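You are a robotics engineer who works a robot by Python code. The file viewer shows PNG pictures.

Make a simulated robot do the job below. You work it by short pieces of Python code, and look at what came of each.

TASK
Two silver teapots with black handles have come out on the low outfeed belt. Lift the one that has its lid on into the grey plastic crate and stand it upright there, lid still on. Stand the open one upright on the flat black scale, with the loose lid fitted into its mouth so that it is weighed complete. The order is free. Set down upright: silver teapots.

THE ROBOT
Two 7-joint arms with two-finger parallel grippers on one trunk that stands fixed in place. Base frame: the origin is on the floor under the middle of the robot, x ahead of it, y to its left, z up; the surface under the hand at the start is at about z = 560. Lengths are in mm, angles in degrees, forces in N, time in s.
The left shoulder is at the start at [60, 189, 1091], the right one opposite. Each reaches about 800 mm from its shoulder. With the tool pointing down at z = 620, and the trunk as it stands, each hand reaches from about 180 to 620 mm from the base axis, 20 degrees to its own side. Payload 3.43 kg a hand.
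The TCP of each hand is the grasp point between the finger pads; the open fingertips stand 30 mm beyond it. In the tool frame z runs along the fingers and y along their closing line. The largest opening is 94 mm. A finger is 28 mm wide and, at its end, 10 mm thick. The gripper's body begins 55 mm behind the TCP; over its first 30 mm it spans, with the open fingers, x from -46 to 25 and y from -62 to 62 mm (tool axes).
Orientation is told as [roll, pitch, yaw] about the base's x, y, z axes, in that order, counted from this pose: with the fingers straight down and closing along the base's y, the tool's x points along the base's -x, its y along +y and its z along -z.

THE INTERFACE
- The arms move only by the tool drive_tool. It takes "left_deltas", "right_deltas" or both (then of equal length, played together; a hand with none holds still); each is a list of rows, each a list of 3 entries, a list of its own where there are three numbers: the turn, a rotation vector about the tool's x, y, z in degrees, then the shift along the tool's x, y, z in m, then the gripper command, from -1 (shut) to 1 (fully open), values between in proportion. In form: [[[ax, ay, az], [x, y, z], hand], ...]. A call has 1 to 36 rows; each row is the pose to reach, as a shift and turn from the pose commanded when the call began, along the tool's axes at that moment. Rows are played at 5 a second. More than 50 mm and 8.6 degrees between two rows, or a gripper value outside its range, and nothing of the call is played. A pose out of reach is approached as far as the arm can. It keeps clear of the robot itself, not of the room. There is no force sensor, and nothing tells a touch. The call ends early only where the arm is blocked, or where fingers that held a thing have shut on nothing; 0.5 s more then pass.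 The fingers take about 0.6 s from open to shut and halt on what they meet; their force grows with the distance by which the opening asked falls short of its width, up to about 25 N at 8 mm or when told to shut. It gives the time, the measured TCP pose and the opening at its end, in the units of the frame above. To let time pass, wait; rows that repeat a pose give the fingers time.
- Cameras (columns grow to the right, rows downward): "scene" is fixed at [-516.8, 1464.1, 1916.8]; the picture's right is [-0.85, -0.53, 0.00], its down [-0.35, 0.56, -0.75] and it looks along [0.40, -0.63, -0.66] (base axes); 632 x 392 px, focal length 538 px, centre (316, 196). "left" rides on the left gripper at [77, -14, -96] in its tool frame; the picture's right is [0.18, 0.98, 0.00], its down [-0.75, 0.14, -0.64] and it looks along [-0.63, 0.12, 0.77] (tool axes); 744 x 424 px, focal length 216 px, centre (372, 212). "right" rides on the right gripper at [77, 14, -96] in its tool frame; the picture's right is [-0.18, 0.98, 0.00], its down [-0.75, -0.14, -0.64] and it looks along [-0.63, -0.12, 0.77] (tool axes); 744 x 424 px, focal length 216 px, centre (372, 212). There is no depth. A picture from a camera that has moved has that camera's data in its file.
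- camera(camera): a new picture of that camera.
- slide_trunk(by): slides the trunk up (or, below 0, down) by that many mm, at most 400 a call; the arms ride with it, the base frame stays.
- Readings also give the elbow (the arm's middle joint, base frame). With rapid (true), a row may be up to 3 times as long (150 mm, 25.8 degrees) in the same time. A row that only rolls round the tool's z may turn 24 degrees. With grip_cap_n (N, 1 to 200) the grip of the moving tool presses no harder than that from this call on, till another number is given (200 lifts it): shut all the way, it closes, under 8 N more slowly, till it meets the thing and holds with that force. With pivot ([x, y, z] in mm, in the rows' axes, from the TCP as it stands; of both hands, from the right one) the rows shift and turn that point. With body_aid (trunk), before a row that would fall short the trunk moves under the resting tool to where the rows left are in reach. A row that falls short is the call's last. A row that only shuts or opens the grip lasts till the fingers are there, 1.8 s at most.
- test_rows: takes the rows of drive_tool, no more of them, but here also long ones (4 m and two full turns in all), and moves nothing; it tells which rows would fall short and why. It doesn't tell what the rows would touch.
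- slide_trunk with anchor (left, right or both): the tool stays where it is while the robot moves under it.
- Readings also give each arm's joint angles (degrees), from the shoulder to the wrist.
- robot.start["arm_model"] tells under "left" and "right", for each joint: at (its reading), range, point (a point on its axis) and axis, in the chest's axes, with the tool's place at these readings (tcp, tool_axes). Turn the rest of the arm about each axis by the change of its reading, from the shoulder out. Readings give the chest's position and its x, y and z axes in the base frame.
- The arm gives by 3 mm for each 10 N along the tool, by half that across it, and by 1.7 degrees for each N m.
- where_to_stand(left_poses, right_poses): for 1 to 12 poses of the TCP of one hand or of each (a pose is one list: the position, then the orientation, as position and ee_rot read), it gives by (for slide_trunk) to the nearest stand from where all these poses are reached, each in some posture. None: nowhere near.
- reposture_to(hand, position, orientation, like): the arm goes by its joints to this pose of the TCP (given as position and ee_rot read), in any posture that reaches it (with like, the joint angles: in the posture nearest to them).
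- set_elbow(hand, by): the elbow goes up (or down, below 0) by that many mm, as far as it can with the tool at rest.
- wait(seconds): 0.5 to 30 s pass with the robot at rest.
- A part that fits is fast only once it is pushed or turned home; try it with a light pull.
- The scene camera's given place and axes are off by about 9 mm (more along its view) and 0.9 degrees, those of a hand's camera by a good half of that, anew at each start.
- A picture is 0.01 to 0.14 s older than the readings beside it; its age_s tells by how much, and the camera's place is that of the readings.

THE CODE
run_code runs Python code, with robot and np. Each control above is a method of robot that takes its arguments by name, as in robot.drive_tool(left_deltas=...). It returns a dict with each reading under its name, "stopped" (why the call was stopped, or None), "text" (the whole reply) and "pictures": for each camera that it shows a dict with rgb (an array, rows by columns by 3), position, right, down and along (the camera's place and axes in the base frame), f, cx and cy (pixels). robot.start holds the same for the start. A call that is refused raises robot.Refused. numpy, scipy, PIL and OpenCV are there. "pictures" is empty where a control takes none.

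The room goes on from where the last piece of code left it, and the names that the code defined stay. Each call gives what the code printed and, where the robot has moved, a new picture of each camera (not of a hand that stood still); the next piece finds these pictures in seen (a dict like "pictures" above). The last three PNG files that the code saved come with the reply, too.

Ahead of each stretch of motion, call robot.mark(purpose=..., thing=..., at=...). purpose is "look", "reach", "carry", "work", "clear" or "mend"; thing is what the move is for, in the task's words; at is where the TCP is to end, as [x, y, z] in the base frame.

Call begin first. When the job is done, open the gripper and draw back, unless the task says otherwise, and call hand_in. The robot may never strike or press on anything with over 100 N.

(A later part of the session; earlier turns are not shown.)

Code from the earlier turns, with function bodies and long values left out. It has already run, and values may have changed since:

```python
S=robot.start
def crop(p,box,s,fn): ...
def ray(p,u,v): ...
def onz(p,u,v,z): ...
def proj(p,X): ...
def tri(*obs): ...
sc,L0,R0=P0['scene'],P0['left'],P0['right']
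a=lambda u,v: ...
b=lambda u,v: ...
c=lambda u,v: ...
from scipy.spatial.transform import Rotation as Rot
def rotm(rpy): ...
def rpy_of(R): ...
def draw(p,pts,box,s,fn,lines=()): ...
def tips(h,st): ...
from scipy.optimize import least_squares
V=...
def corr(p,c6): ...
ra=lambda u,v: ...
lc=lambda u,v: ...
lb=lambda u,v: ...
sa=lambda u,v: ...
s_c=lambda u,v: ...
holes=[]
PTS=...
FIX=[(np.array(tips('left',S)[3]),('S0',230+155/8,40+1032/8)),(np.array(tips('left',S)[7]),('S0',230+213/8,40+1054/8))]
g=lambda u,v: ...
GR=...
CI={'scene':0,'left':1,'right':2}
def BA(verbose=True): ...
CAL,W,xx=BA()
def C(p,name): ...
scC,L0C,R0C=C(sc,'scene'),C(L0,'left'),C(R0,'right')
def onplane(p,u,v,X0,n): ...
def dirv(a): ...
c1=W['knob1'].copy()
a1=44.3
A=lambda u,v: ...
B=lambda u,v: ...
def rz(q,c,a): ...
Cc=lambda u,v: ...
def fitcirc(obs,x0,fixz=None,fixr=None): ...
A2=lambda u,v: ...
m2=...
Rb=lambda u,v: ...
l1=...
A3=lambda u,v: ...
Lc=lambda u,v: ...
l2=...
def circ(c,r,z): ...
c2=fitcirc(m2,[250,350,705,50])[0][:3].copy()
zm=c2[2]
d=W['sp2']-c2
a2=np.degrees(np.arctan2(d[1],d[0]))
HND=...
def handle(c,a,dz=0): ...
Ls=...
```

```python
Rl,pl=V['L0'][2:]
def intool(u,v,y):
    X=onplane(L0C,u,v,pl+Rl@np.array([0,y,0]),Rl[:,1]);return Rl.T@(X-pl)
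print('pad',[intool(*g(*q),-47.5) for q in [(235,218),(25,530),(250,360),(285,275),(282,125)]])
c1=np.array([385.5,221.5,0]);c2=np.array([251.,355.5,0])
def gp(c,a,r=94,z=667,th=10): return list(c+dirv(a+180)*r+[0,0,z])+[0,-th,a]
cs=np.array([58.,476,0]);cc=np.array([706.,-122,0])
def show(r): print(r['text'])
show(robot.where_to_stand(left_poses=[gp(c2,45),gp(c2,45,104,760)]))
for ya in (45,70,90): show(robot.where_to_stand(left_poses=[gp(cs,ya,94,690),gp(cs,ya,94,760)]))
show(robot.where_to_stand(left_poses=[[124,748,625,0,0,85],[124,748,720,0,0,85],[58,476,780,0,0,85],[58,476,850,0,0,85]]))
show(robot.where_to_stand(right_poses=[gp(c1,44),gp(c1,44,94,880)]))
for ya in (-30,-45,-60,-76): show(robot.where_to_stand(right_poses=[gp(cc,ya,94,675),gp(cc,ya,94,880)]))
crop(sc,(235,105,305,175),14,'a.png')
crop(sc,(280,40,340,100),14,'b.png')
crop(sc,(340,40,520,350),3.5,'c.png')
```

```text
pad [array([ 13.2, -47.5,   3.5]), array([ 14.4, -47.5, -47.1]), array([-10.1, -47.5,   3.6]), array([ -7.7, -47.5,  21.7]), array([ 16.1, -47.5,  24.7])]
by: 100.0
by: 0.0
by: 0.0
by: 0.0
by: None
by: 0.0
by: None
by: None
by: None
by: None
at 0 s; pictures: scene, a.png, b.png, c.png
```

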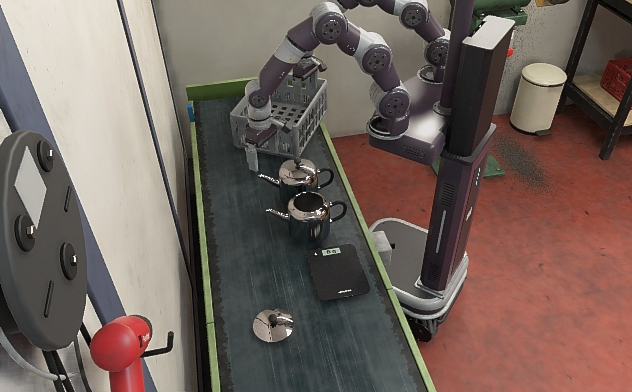

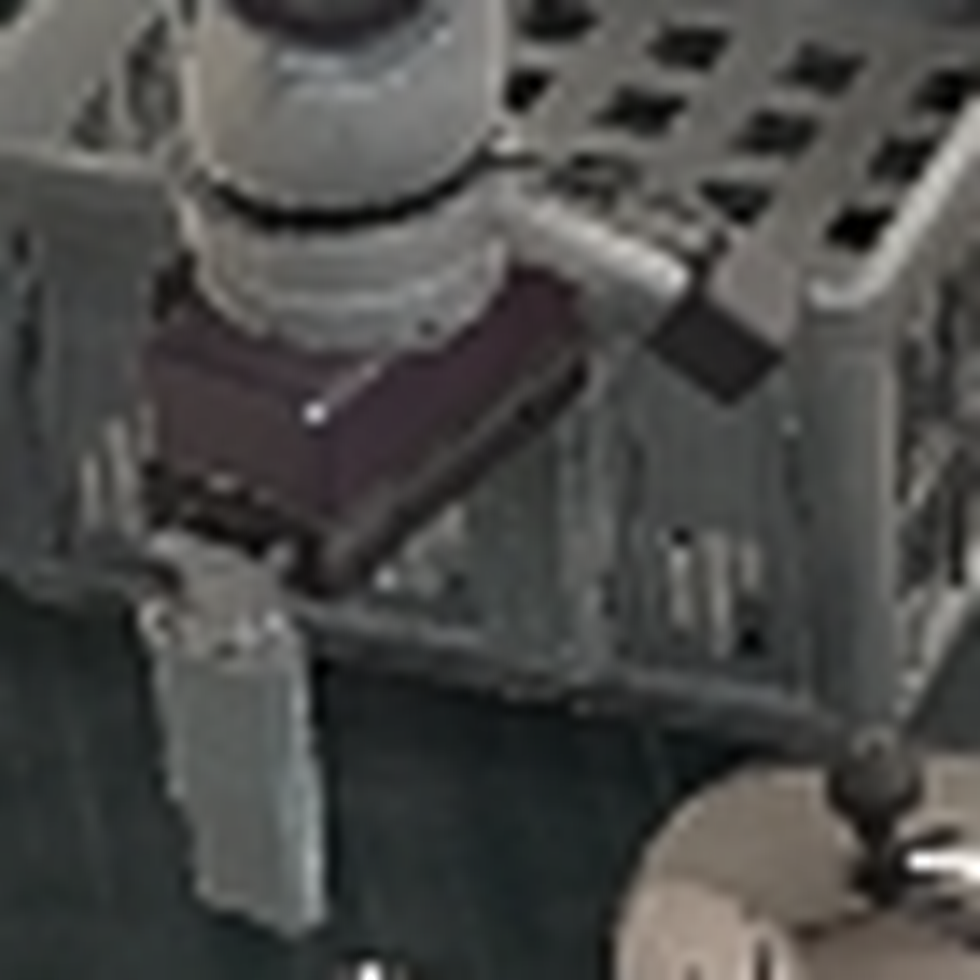

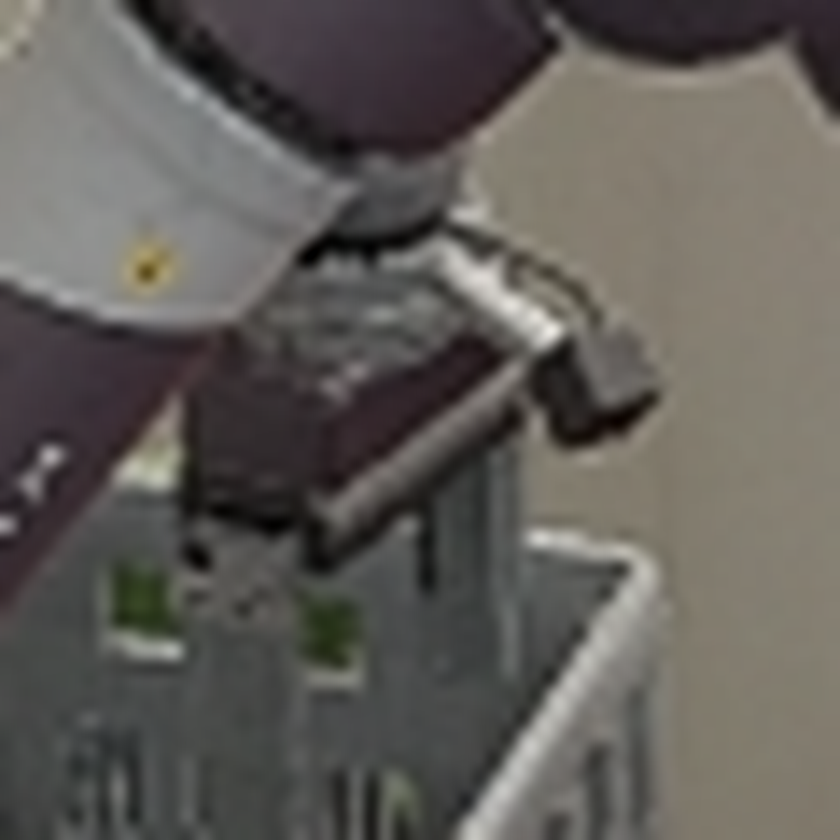

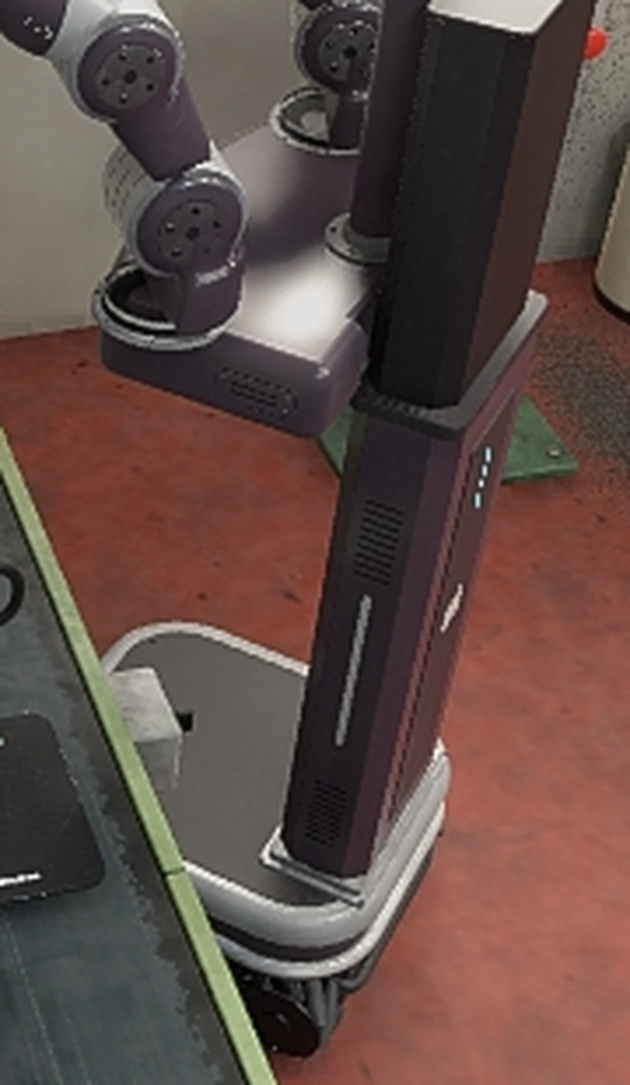

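```python
AM=S['arm_model']
def fk(h,q,chest=None,full=False):
    m=AM[h];pts=np.array(m['point'],float);ax=np.array(m['axis'],float);tcp=np.array(m['tcp'],float);R=np.array(m['tool_axes']).T
    for i in range(7):
        r=Rot.from_rotvec(ax[i]/np.linalg.norm(ax[i])*np.radians(q[i]-m['at'][i])).as_matrix();o=pts[i].copy()
        pts[i+1:]=(pts[i+1:]-o)@r.T+o;ax[i+1:]=ax[i+1:]@r.T;tcp=r@(tcp-o)+o;R=r@R
    ch=np.array(S['chest position']) if chest is None else np.array(chest);Ax=np.array(S['chest axes']).T
    return (ch+Ax@tcp,Ax@R,pts@Ax.T+ch) if full else (ch+Ax@tcp,Ax@R)
best=max((np.linalg.norm((lambda P:P[5]-P[1])(fk('left',[0,90,a_,b_,0,0,0],full=True)[2])),a_,b_) for a_ in range(-26,40,2) for b_ in range(2,60,2));print(best)
def ws(**k):
    try: return robot.where_to_stand(**k)['by']
    except Exception as e: return str(e)
for th in (0,10,20,30):
    print('lid',th,[ws(left_poses=[[124,748,z,0,-th,85]]) for z in (620,680,760)])
for ya in (-20,-35,-50):
  for sh in (0,30,60,90):
    print('crate',ya,sh,[ws(right_poses=[gp(cc-dirv(14)*sh,ya,94,z)]) for z in (675,760,870)])
```

```text
(np.float64(593.9570986324522), -12, 20)
lid 0 [None, None, None]
lid 10 [-200.0, -200.0, -100.0]
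lid 20 [-300.0, -200.0, -100.0]
lid 30 [-200.0, -100.0, -100.0]
crate -20 0 [-200.0, -100.0, 0.0]
crate -20 30 [-200.0, -100.0, 0.0]
crate -20 60 [-200.0, -100.0, 0.0]
crate -20 90 [-100.0, 0.0, 0.0]
crate -35 0 [-200.0, -100.0, 0.0]
crate -35 30 [-200.0, -100.0, 0.0]
crate -35 60 [-200.0, -100.0, 0.0]
crate -35 90 [-200.0, -100.0, 0.0]
crate -50 0 [None, None, None]
crate -50 30 [-200.0, -100.0, 0.0]
crate -50 60 [-200.0, -100.0, 0.0]
crate -50 90 [-200.0, -100.0, 0.0]
at 0 s; pictures: scene
```

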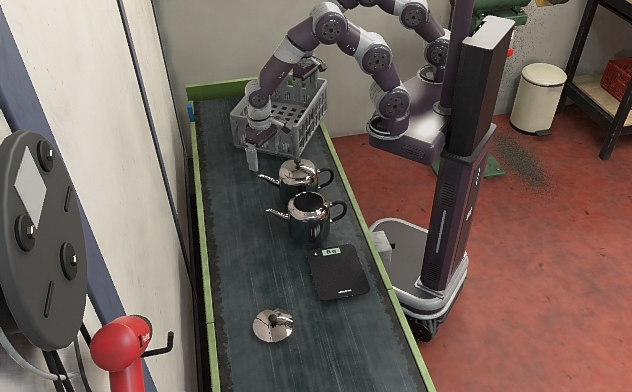

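```python
def ik(h,pose,dz=0,q0=None):
    m=AM[h];rg=np.array(m['range'],float);Rt=rotm(pose[3:]);ch=np.array(S['chest position'])+[0,0,dz]
    q0=np.array(m['at'] if q0 is None else q0,float)
    def res(q):
        p,R=fk(h,q,ch);return np.r_[p-pose[:3],200*Rot.from_matrix(R@Rt.T).as_rotvec(),0.003*(q-q0)]
    s=least_squares(res,np.clip(q0,rg[:,0]+3.1,rg[:,1]-3.1),bounds=(rg[:,0]+3,rg[:,1]-3),max_nfev=60)
    return s.x,float(np.linalg.norm(s.fun[:6]))
hx,hy,hz,th,d1,d2=xx[25:31];eu,ev=dirv(th),dirv(th+90)
cc=np.array([hx,hy,0])+3.5*d1*eu+1.5*d2*ev;print(cc,th)
def rect(c,hu,hv,z): return [c+a_*hu*eu+b_*hv*ev+[0,0,z] for a_,b_ in [(1,1),(1,-1),(-1,-1),(-1,1),(1,1)]]
CR=[rect(cc,195,144,735),rect(cc,185,134,735),rect(cc,180,129,568)]
draw(scC,[],(200,40,380,200),6,'a.png',CR)
draw(R0C,[],(160,80,480,300),4,'b.png',CR)
draw(L0C,[],(0,120,260,300),4,'c.png',CR)
for dz in (0,50,100): print('pot2',dz,ik('left',gp(c2,45),dz),ik('left',gp(c2,45,104,760),dz))
```

```text
[ 740.3 -127.3    0. ] -76.10055364753869
pot2 0 (array([ 37.1,  42.4,  70. , 100.2,   2. , -42.5,   6.3]), 0.0005447023347992301) (array([ 36.4,  15.9,  70.3, 120.4,   2.5, -36.5,   6.4]), 0.0005618512776043591)
pot2 50 (array([ 37.1,  56.7,  66.3,  91.1,   2. , -44. ,   6.3]), 0.0005383841118570372) (array([ 36.4,  29.6,  72.8, 109.1,   2.3, -41.4,   6.8]), 0.0005694504961134834)
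pot2 100 (array([ 37.1,  70.7,  60.4,  82.9,   2. , -43.9,   6.3]), 0.0005267457548406319) (array([ 36.4,  44.1,  71.5,  98.8,   2.1, -44.3,   6.9]), 0.0005685110051548688)
at 0 s; pictures: a.png, b.png, c.png
```

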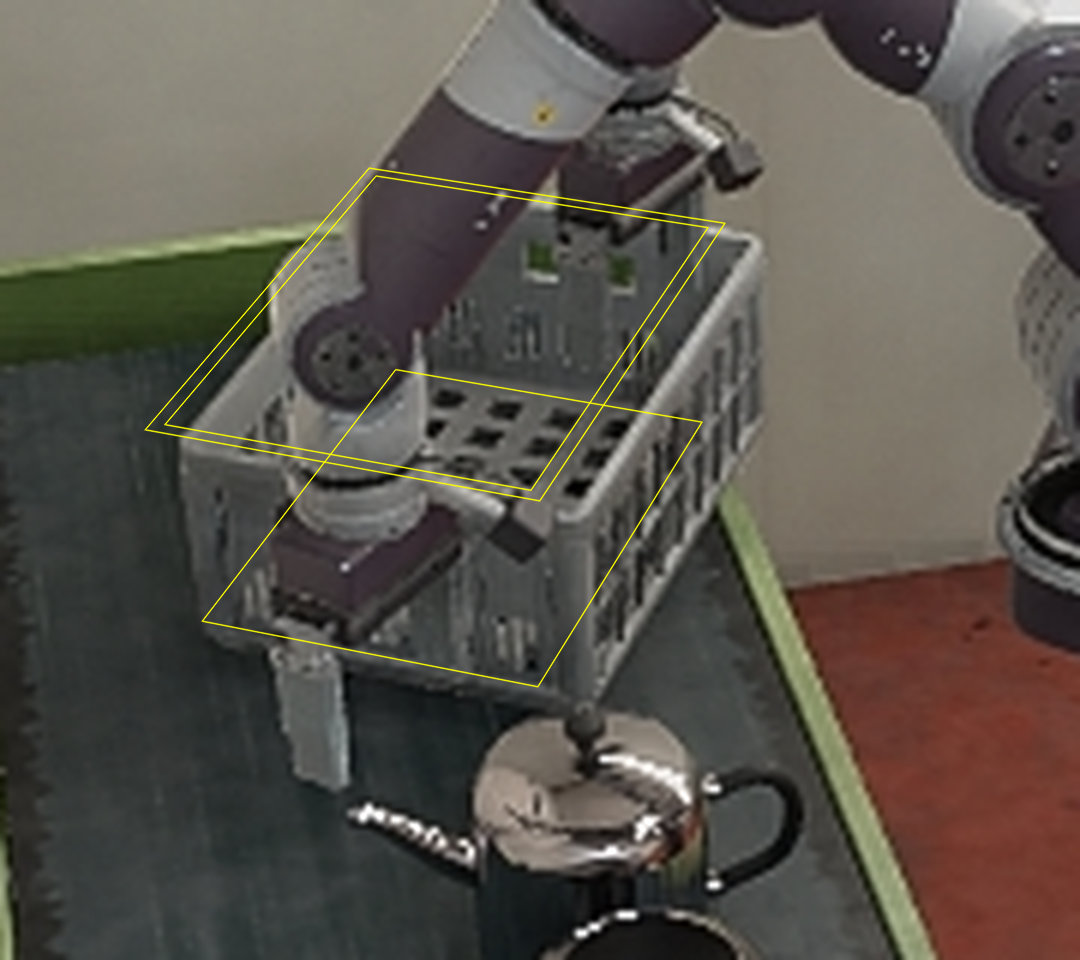

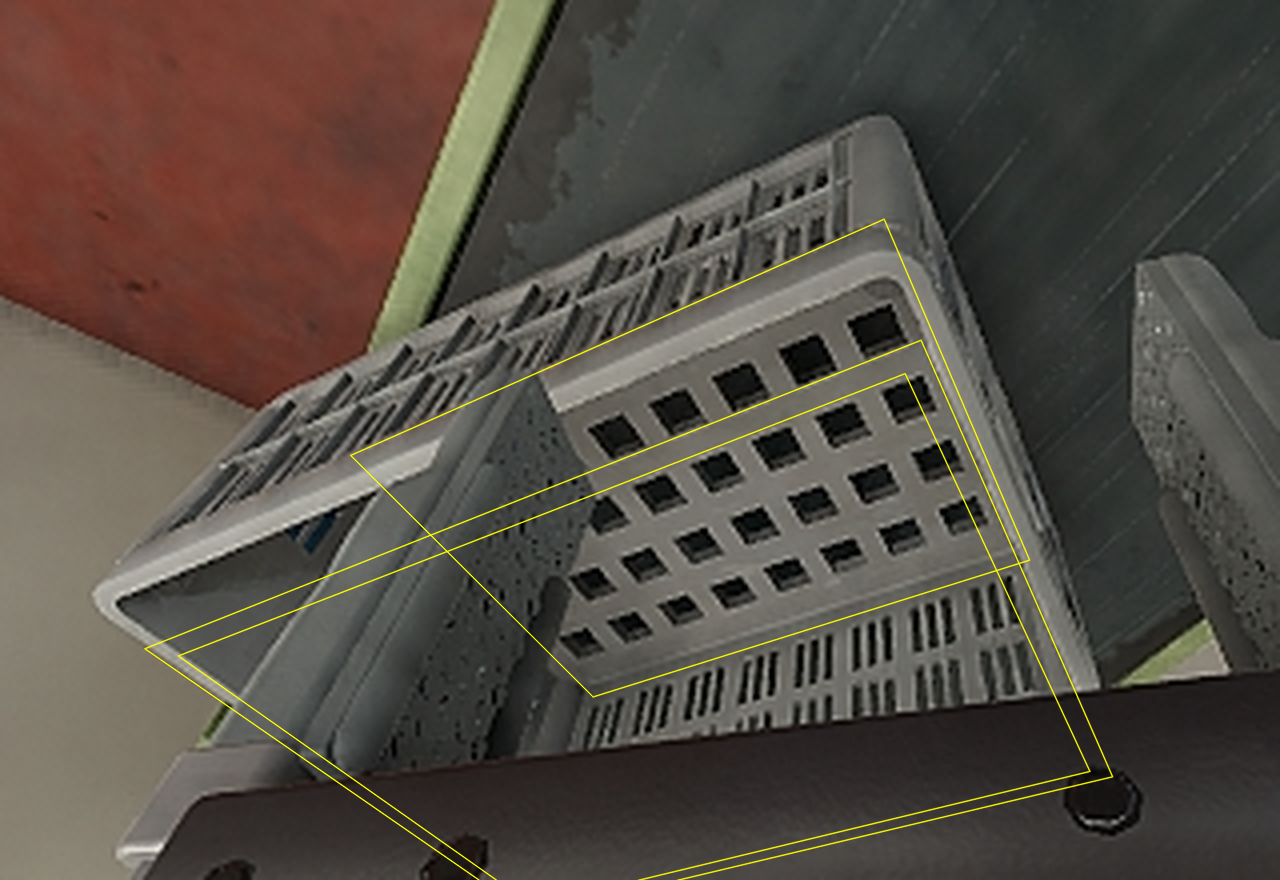

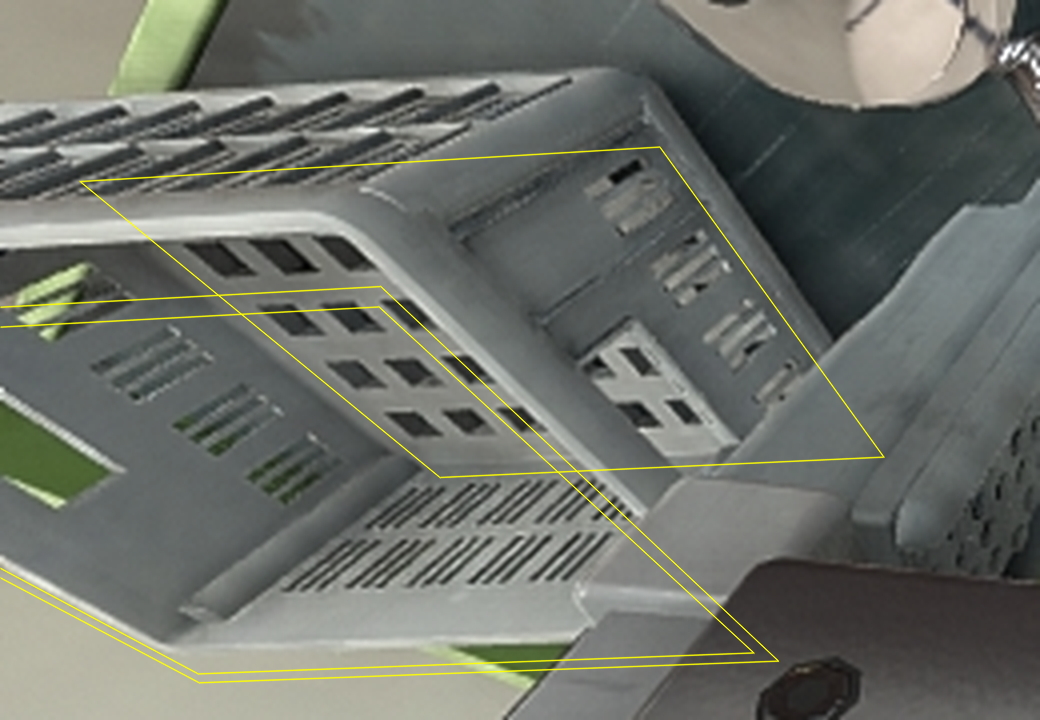

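```python
cc=np.array([hx,hy,0])+3.5*d1*eu+1.0*d2*ev;print(cc,th)
CR=[rect(cc,200,150,732),rect(cc,190,140,732),rect(cc,188,138,568)]
draw(scC,[],(200,40,380,200),5,'a.png',CR)
draw(R0C,[],(160,80,480,300),3.5,'b.png',CR)
draw(L0C,[],(0,120,260,300),3.5,'c.png',CR)
from scipy.spatial.transform import Slerp
from scipy.interpolate import PchipInterpolator
CMD={h:(np.array(S[h+'_position'],float),rotm(S[h+'_ee_rot'])) for h in('left','right')}
GRIP={'left':1.0,'right':1.0}
def rows_of(h,poses):
    p0,R0_=CMD[h]
    return [[Rot.from_matrix(R0_.T@R).as_rotvec(degrees=True).tolist(),((R0_.T@(p-p0))/1000).tolist(),float(np.clip(g_,-1,1))] for p,R,g_ in poses]
def test(h,poses):
    r=robot.test_rows(**{h+'_deltas':rows_of(h,[(np.array(q[:3]),rotm(q[3:6]),GRIP[h]) for q in poses])});return r['text']
for t_,r_ in ((10,94),(5,91),(2,89)):
    print(t_,test('left',[gp(c2,45,r_+8,780,t_),gp(c2,45,r_+4,667,t_),gp(c2,45,r_,667,t_)]),ws(left_poses=[gp(c2,45,r_+8,780,t_),gp(c2,45,r_+4,667,t_)]))
```

```text
[ 716.7 -133.2    0. ] -76.10055364753869
10 left hand would fall short: row 1, 2 (row 1: joint 2 at its end (1 is at the shoulder); short by 68.0 mm and 11.0 degrees; another posture of the arm reaches the last pose; with body_aid the robot looks for a place from which the rows are in reach) 100.0
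5 left hand would fall short: row 1, 2 (row 1: the arm would meet the robot's body; short by 47.0 mm and 7.0 degrees; another posture of the arm reaches the last pose; with body_aid the robot looks for a place from which the rows are in reach) 100.0
2 left hand would fall short: row 1, 2 (row 1: the arm would meet the robot's body; short by 41.0 mm and 6.0 degrees; another posture of the arm reaches the last pose; with body_aid the robot looks for a place from which the rows are in reach) 100.0
at 0 s; pictures: scene, a.png, b.png, c.png
```

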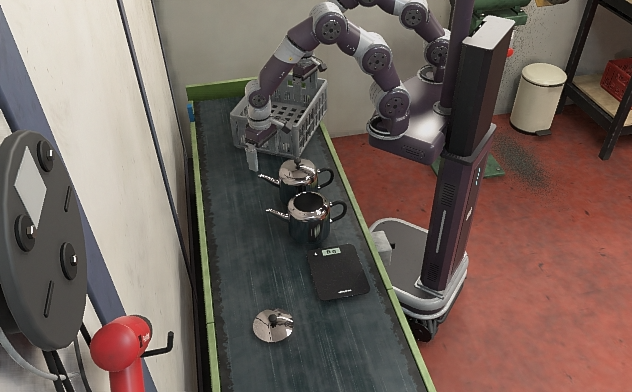

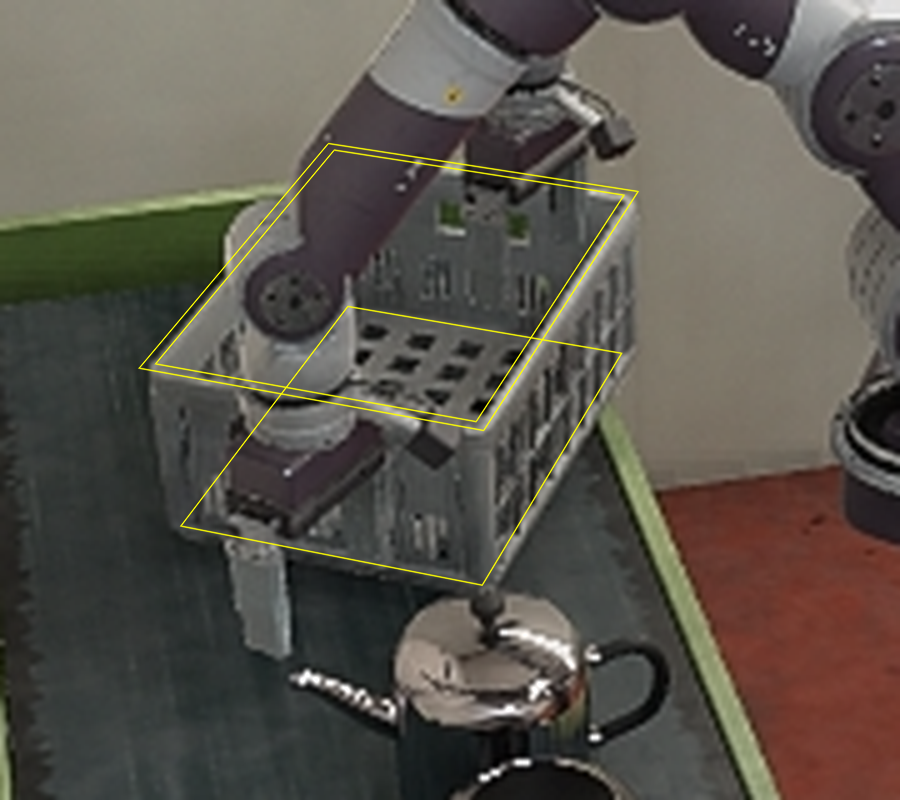

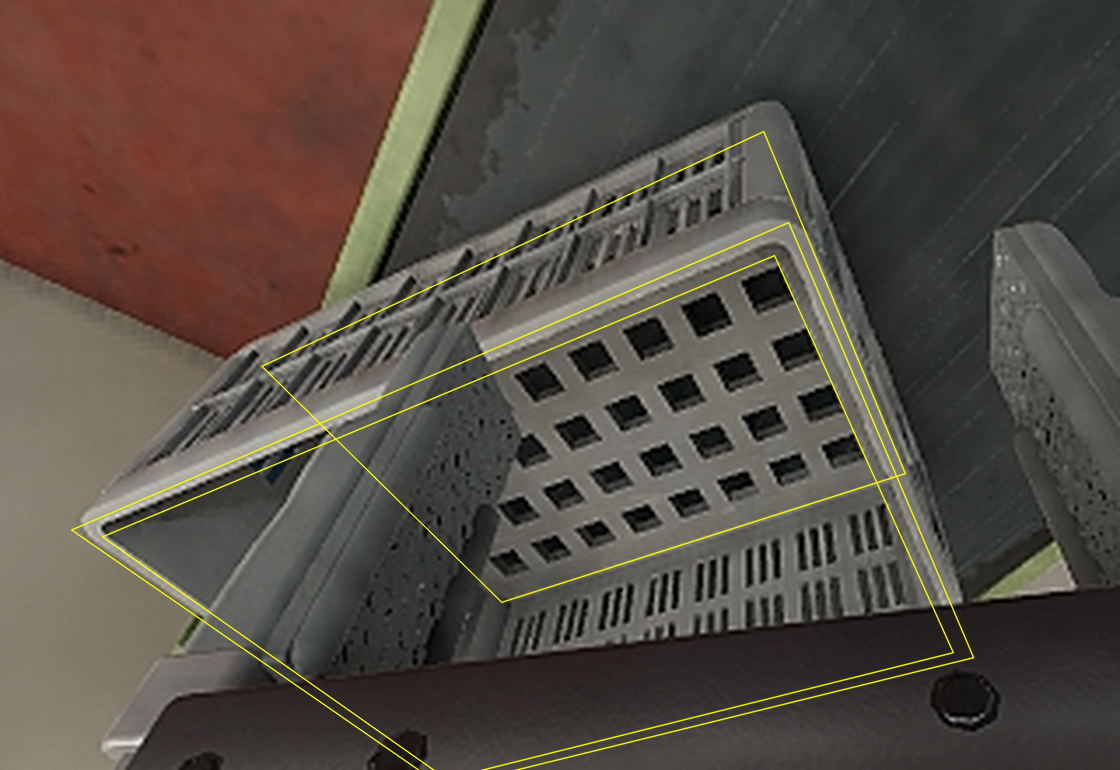

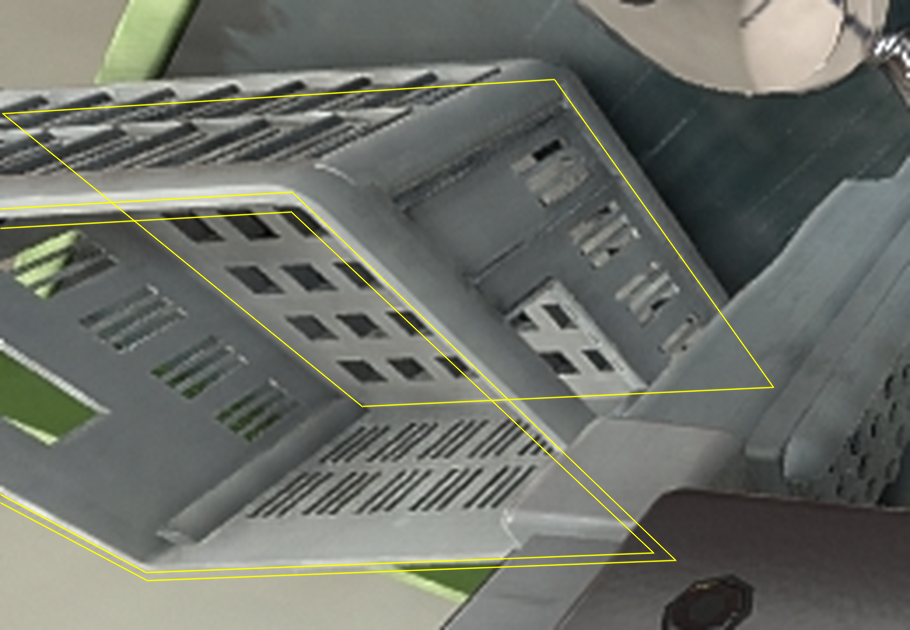

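```python
def gw(w): return w/47.0-1
def P(q,g_=None): return (np.array(q[:3],float),rotm(q[3:6]),g_)
def path(h,wps,v=180,w=35,n=None,ramp=0.3):
    """smooth path through waypoints (p,R,grip), eased at both ends"""
    pts=[(CMD[h][0],CMD[h][1],GRIP[h])]
    for p,R,g_ in wps: pts.append((np.array(p,float),R,pts[-1][2] if g_ is None else g_))
    T=[0]
    for A_,B_ in zip(pts,pts[1:]):
        T.append(T[-1]+max(np.linalg.norm(B_[0]-A_[0])/v,np.degrees(Rot.from_matrix(A_[1].T@B_[1]).magnitude())/w,0.02))
    T=np.array(T)
    if n is None: n=max(2,int(np.ceil(T[-1]/(1-ramp)*5)))
    s=np.linspace(0,1,2001);vel=np.minimum(1,np.minimum(s,1-s)/ramp);cs_=np.cumsum(vel);cs_/=cs_[-1]
    t=np.interp(np.arange(1,n+1)/n,s,cs_)*T[-1]
    pp=PchipInterpolator(T,[q[0] for q in pts])(t)
    rv=PchipInterpolator(T,[Rot.from_matrix(q[1]@pts[0][1].T).as_rotvec() for q in pts])(t)
    gg=np.interp(t,T,[q[2] for q in pts])
    return [(pp[i],Rot.from_rotvec(rv[i]).as_matrix()@pts[0][1],gg[i]) for i in range(n)]
LAST=dict(S)
def rep(r):
    LAST.update(r)
    print('t',r['time_s'],'stopped',r['stopped'])
    for h in('left','right'):
        if h+'_position' in r: print(h,r[h+'_position'],r[h+'_ee_rot'],r[h+'_width'],r[h+'_joint angles'],'err',np.array(r[h+'_position'])-CMD[h][0])
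    print('chest',r.get('chest position'))
def play(h,poses,**k):
    r=robot.drive_tool(**{h+'_deltas':rows_of(h,poses)},**k)
    CMD[h]=(poses[-1][0].copy(),poses[-1][1].copy());GRIP[h]=float(poses[-1][2]);rep(r)
    if r['stopped'] or 'short' in r['text']: print(r['text'])
    return r
def tst(h,poses): return robot.test_rows(**{h+'_deltas':rows_of(h,poses)})['text']
def view(name,cam):
    r=robot.camera(camera=cam);p=r['pictures'][cam]
    if cam=='scene': V[name]=(p,cam,np.eye(3),np.zeros(3))
    else: V[name]=(p,cam,rotm(LAST[cam+'_ee_rot']),np.array(LAST[cam+'_position']))
    return C(p,cam)
pre=gp(c2,45,103,755,8)
robot.mark(purpose='reach',thing='open silver teapot',at=[float(x) for x in gp(c2,45,91,672,8)[:3]])
r=robot.slide_trunk(by=130,anchor='both');rep(r);print(r['text'])
ps=path('left',[P(gp(c2,45,70,830,6)[:5]+[36],gw(60)),P(pre,gw(50))])
print(len(ps),tst('left',ps))
print(test('left',[pre,gp(c2,45,91,672,8),gp(c2,45,91,725,8),gp(cs,75,91,725,8),gp(cs,75,91,690,8)]))
```

```text
t 2.8 stopped None
left [341.4, 461.9, 947.4] [-0.1, 0.1, 0.0] 93.6 [44.1, 39.0, 20.3, 98.1, 0.0, 22.6, -44.1] err [ 1.2  0.1 -0.9]
right [482.7, 12.5, 909.4] [-0.1, 0.3, 0.1] 94.0 [-25.4, 55.5, 15.3, 76.8, 0.0, 32.5, 25.4] err [-0.3 -0.7 -0.7]
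chest [2.2, 1.3, 1215.3]
time_s: 2.8
left_position: [341.4, 461.9, 947.4]
left_ee_rot: [-0.1, 0.1, 0.0]
left_width: 93.6
left_joint angles: [44.1, 39.0, 20.3, 98.1, 0.0, 22.6, -44.1]
left_elbow: [240.8, 366.0, 1388.5]
right_position: [482.7, 12.5, 909.4]
right_ee_rot: [-0.1, 0.3, 0.1]
right_width: 94.0
right_joint angles: [-25.4, 55.5, 15.3, 76.8, 0.0, 32.5, 25.4]
right_elbow: [323.2, -62.7, 1322.4]
trunk travel left (down, up): [-793.0, 197.0]
chest position: [2.2, 1.3, 1215.3]
chest axes: [[1.0, 0.0, -0.0019], [0.0, 1.0, -0.0016], [0.0019, 0.0016, 1.0]]
13 left hand would fall short: row 8, 9, 10, 11, 12, 13 (row 8: joint 3 at its end (1 is at the shoulder); short by 31.0 mm and 5.0 degrees; another posture of the arm reaches the last pose; with body_aid the robot looks for a place from which the rows are in reach)
left hand would fall short: row 1, 2, 3, 4, 5 (row 1: joint 3 at its end (1 is at the shoulder); short by 125.0 mm and 18.0 degrees; another posture of the arm reaches the last pose; with body_aid the robot looks for a place from which the rows are in reach)
at 3 s; pictures: scene
```

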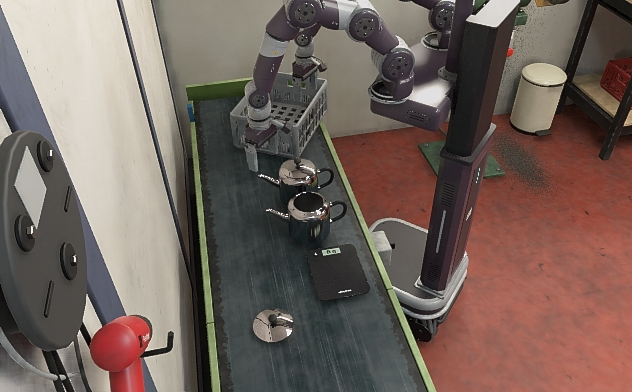

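```python
for i,q in enumerate(ps): print(i+1,q[0],rpy_of(q[1]))
print(ws(left_poses=[pre]),ws(left_poses=[gp(c2,45,91,672,8)]))
for z in (670,760,850):
    for t_ in (0,8):
        print(z,t_,test('left',[gp(c2,45,r_,z,t_) for r_ in (-100,-50,0,20,40,60,80,90,100)]))
```

```text
1 [336.6 457.6 947.4] [-0.1 -0.   0.8]
2 [326.  445.4 944.4] [-0.  -0.4  3.2]
3 [309.1 426.  938. ] [ 0.  -1.   7.1]
4 [287.2 400.8 926.4] [ 0.1 -1.8 12.4]
5 [264.8 375.4 910.1] [ 0.1 -2.7 17.9]
6 [244.8 352.8 891.1] [ 0.1 -3.6 23.1]
7 [227.  333.1 870. ] [ 0.1 -4.5 28.1]
8 [211.4 316.4 847.2] [ 0.1 -5.4 32.7]
9 [198.1 302.5 823.1] [-0.  -6.2 37.2]
10 [188.2 292.4 795.8] [-0.  -7.  40.8]
11 [182.3 286.5 773.5] [-0.  -7.6 43.2]
12 [179.1 283.6 759.6] [-0.  -7.9 44.5]
13 [178.2 282.7 755. ] [-0. -8. 45.]
0.0 0.0
670 0 every row is in reach
670 8 every row is in reach
760 0 every row is in reach
760 8 every row is in reach
850 0 every row is in reach
850 8 every row is in reach
at 3 s; pictures: scene
```

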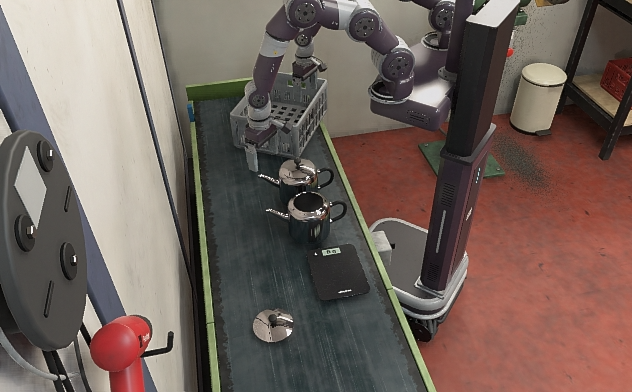

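```python
cands={'A':[P(gp(c2,45,50,845,0)[:5]+[35],gw(65)),P(pre,gw(50))],
       'B':[P(gp(c2,45,20,840,0)[:5]+[32],gw(65)),P(pre,gw(50))],
       'C':[P(gp(c2,45,70,815,0)[:5]+[38],gw(65)),P(pre,gw(50))]}
for k,wp in cands.items():
    ps=path('left',wp)
    rest=[P(q,0) for q in [gp(c2,45,91,672,8),gp(c2,45,91,725,8),gp((c2+cs)/2+[10,20,0],60,91,725,8),gp(cs,80,91,725,8),gp(cs,80,91,690,8)]]
    print(k,len(ps),tst('left',ps+rest))
```

```text
A 13 every row is in reach
B 13 every row is in reach
C 13 every row is in reach
at 3 s; pictures: scene
```

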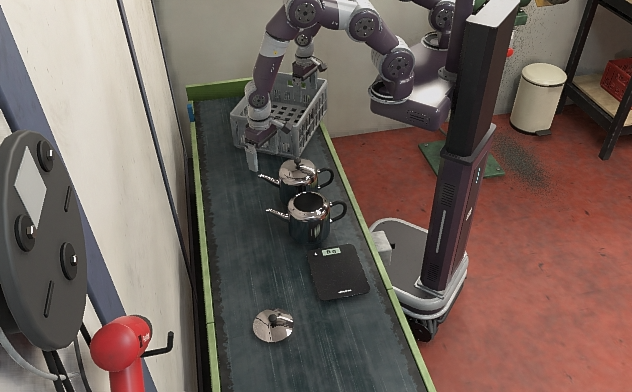

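```python
ps=path('left',cands['A'],v=150)
r=play('left',ps)
L1=view('L1','left');S1=view('S1','scene')
Ls=[circ(c2,50,zm),circ(c2,72.5,570),circ(c2,72.5,645),circ(c2,72.5,685),circ(c1,72.5,570),circ(c1,60.5,711),handle(c1,a1),handle(c2,a2)]
draw(L1,[W['knob1'],W['sp1'],W['sp2']],(0,0,744,424),2,'a.png',Ls)
```

```text
t 7.1 stopped None
left [178.3, 281.6, 755.5] [0.1, -8.2, 45.0] 50.0 [36.2, 62.3, 54.7, 102.8, 1.8, -47.9, 7.4] err [ 0.1 -1.1  0.5]
right [483.7, 14.0, 911.6] [-0.1, 0.2, 0.1] 94.0 [-25.4, 54.8, 17.8, 74.7, -0.1, 32.8, 25.4] err [0.7 0.8 1.5]
chest [1.7, 0.9, 1219.1]
at 7 s; pictures: scene, left, a.png
```

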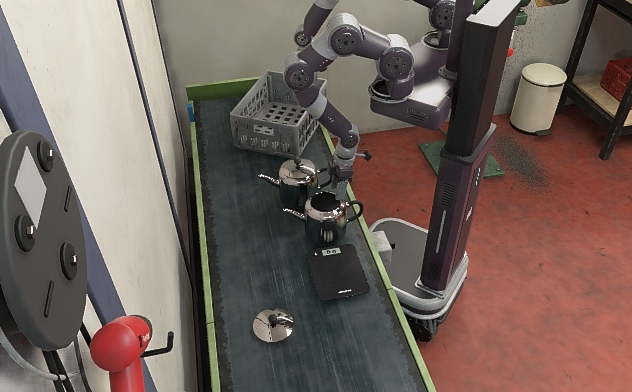

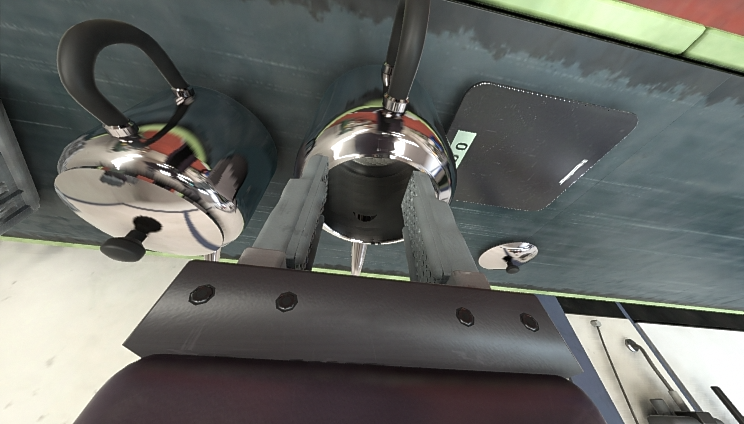

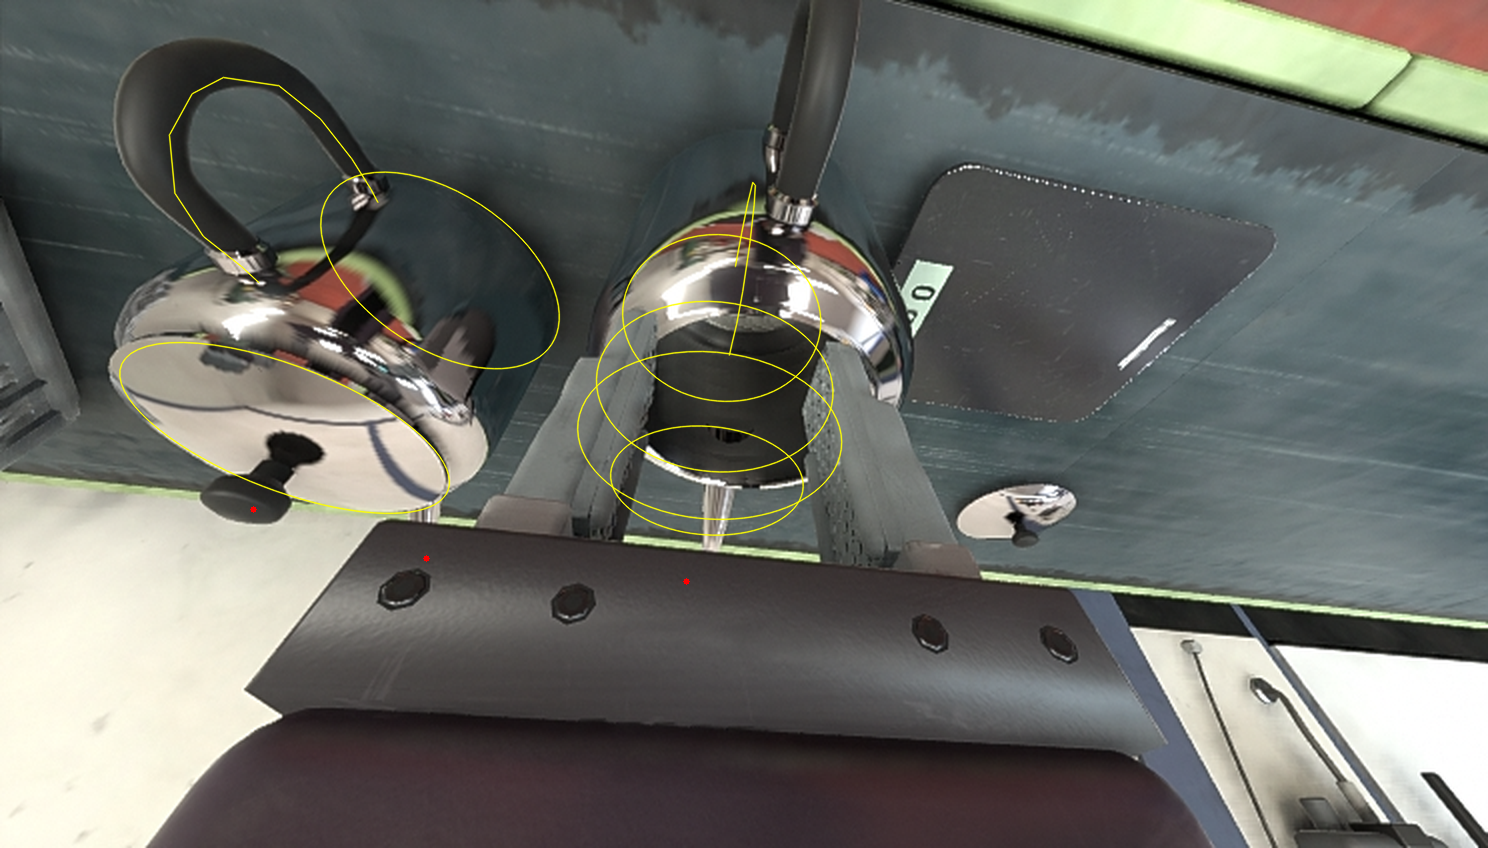

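```python
for i,q in enumerate(ps): print(i+1,q[0],rpy_of(q[1]))
print(r['text'])
draw(S1,tips('left',LAST),(270,140,385,260),9,'a.png')
crop(L1,(280,0,480,280),4,'b.png')
crop(L1,(40,0,300,280),4,'c.png')
```

```text
1 [338.  459.2 947.6] [-0.1  0.1  0.6]
2 [331.6 451.7 945.4] [-0.1  0.1  2.5]
3 [321.2 439.4 941.2] [-0.1  0.1  5.4]
4 [307.1 422.9 934.1] [-0.1  0.1  9.4]
5 [290.  402.9 923.4] [-0.1  0.1 14.3]
6 [272.7 383.1 910.1] [-0.1  0.1 19.2]
7 [256.6 364.7 895.2] [-0.1  0.1 23.7]
8 [241.5 348.  879. ] [-0.   0.1 27.9]
9 [227.6 332.8 861.8] [-0.   0.  31.7]
10 [214.8 319.3 843.8] [ 0.  -0.  35.2]
11 [203.2 307.2 823. ] [ 0.1 -1.  38.4]
12 [193.3 297.2 800.3] [ 0.1 -3.1 41. ]
13 [186.3 290.3 781. ] [ 0.1 -5.2 42.9]
14 [181.7 285.9 766.6] [ 0.1 -6.8 44.1]
15 [179.  283.4 757.9] [ 0.  -7.7 44.8]
16 [178.2 282.7 755. ] [-0. -8. 45.]
time_s: 7.1
left_position: [178.3, 281.6, 755.5]
left_ee_rot: [0.1, -8.2, 45.0]
left_width: 50.0
left_joint angles: [36.2, 62.3, 54.7, 102.8, 1.8, -47.9, 7.4]
left_elbow: [274.5, 348.1, 1191.7]
right_position: [483.7, 14.0, 911.6]
right_ee_rot: [-0.1, 0.2, 0.1]
right_width: 94.0
right_joint angles: [-25.4, 54.8, 17.8, 74.7, -0.1, 32.8, 25.4]
right_elbow: [321.1, -64.5, 1323.7]
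left joints allow a turn about the tool's z of: [180.0, -160.0]
trunk travel left (down, up): [-789.0, 201.0]
chest position: [1.7, 0.9, 1219.1]
chest axes: [[1.0, 0.0, -0.0016], [0.0, 1.0, -0.0012], [0.0016, 0.0012, 1.0]]
at 7 s; pictures: a.png, b.png, c.png
```

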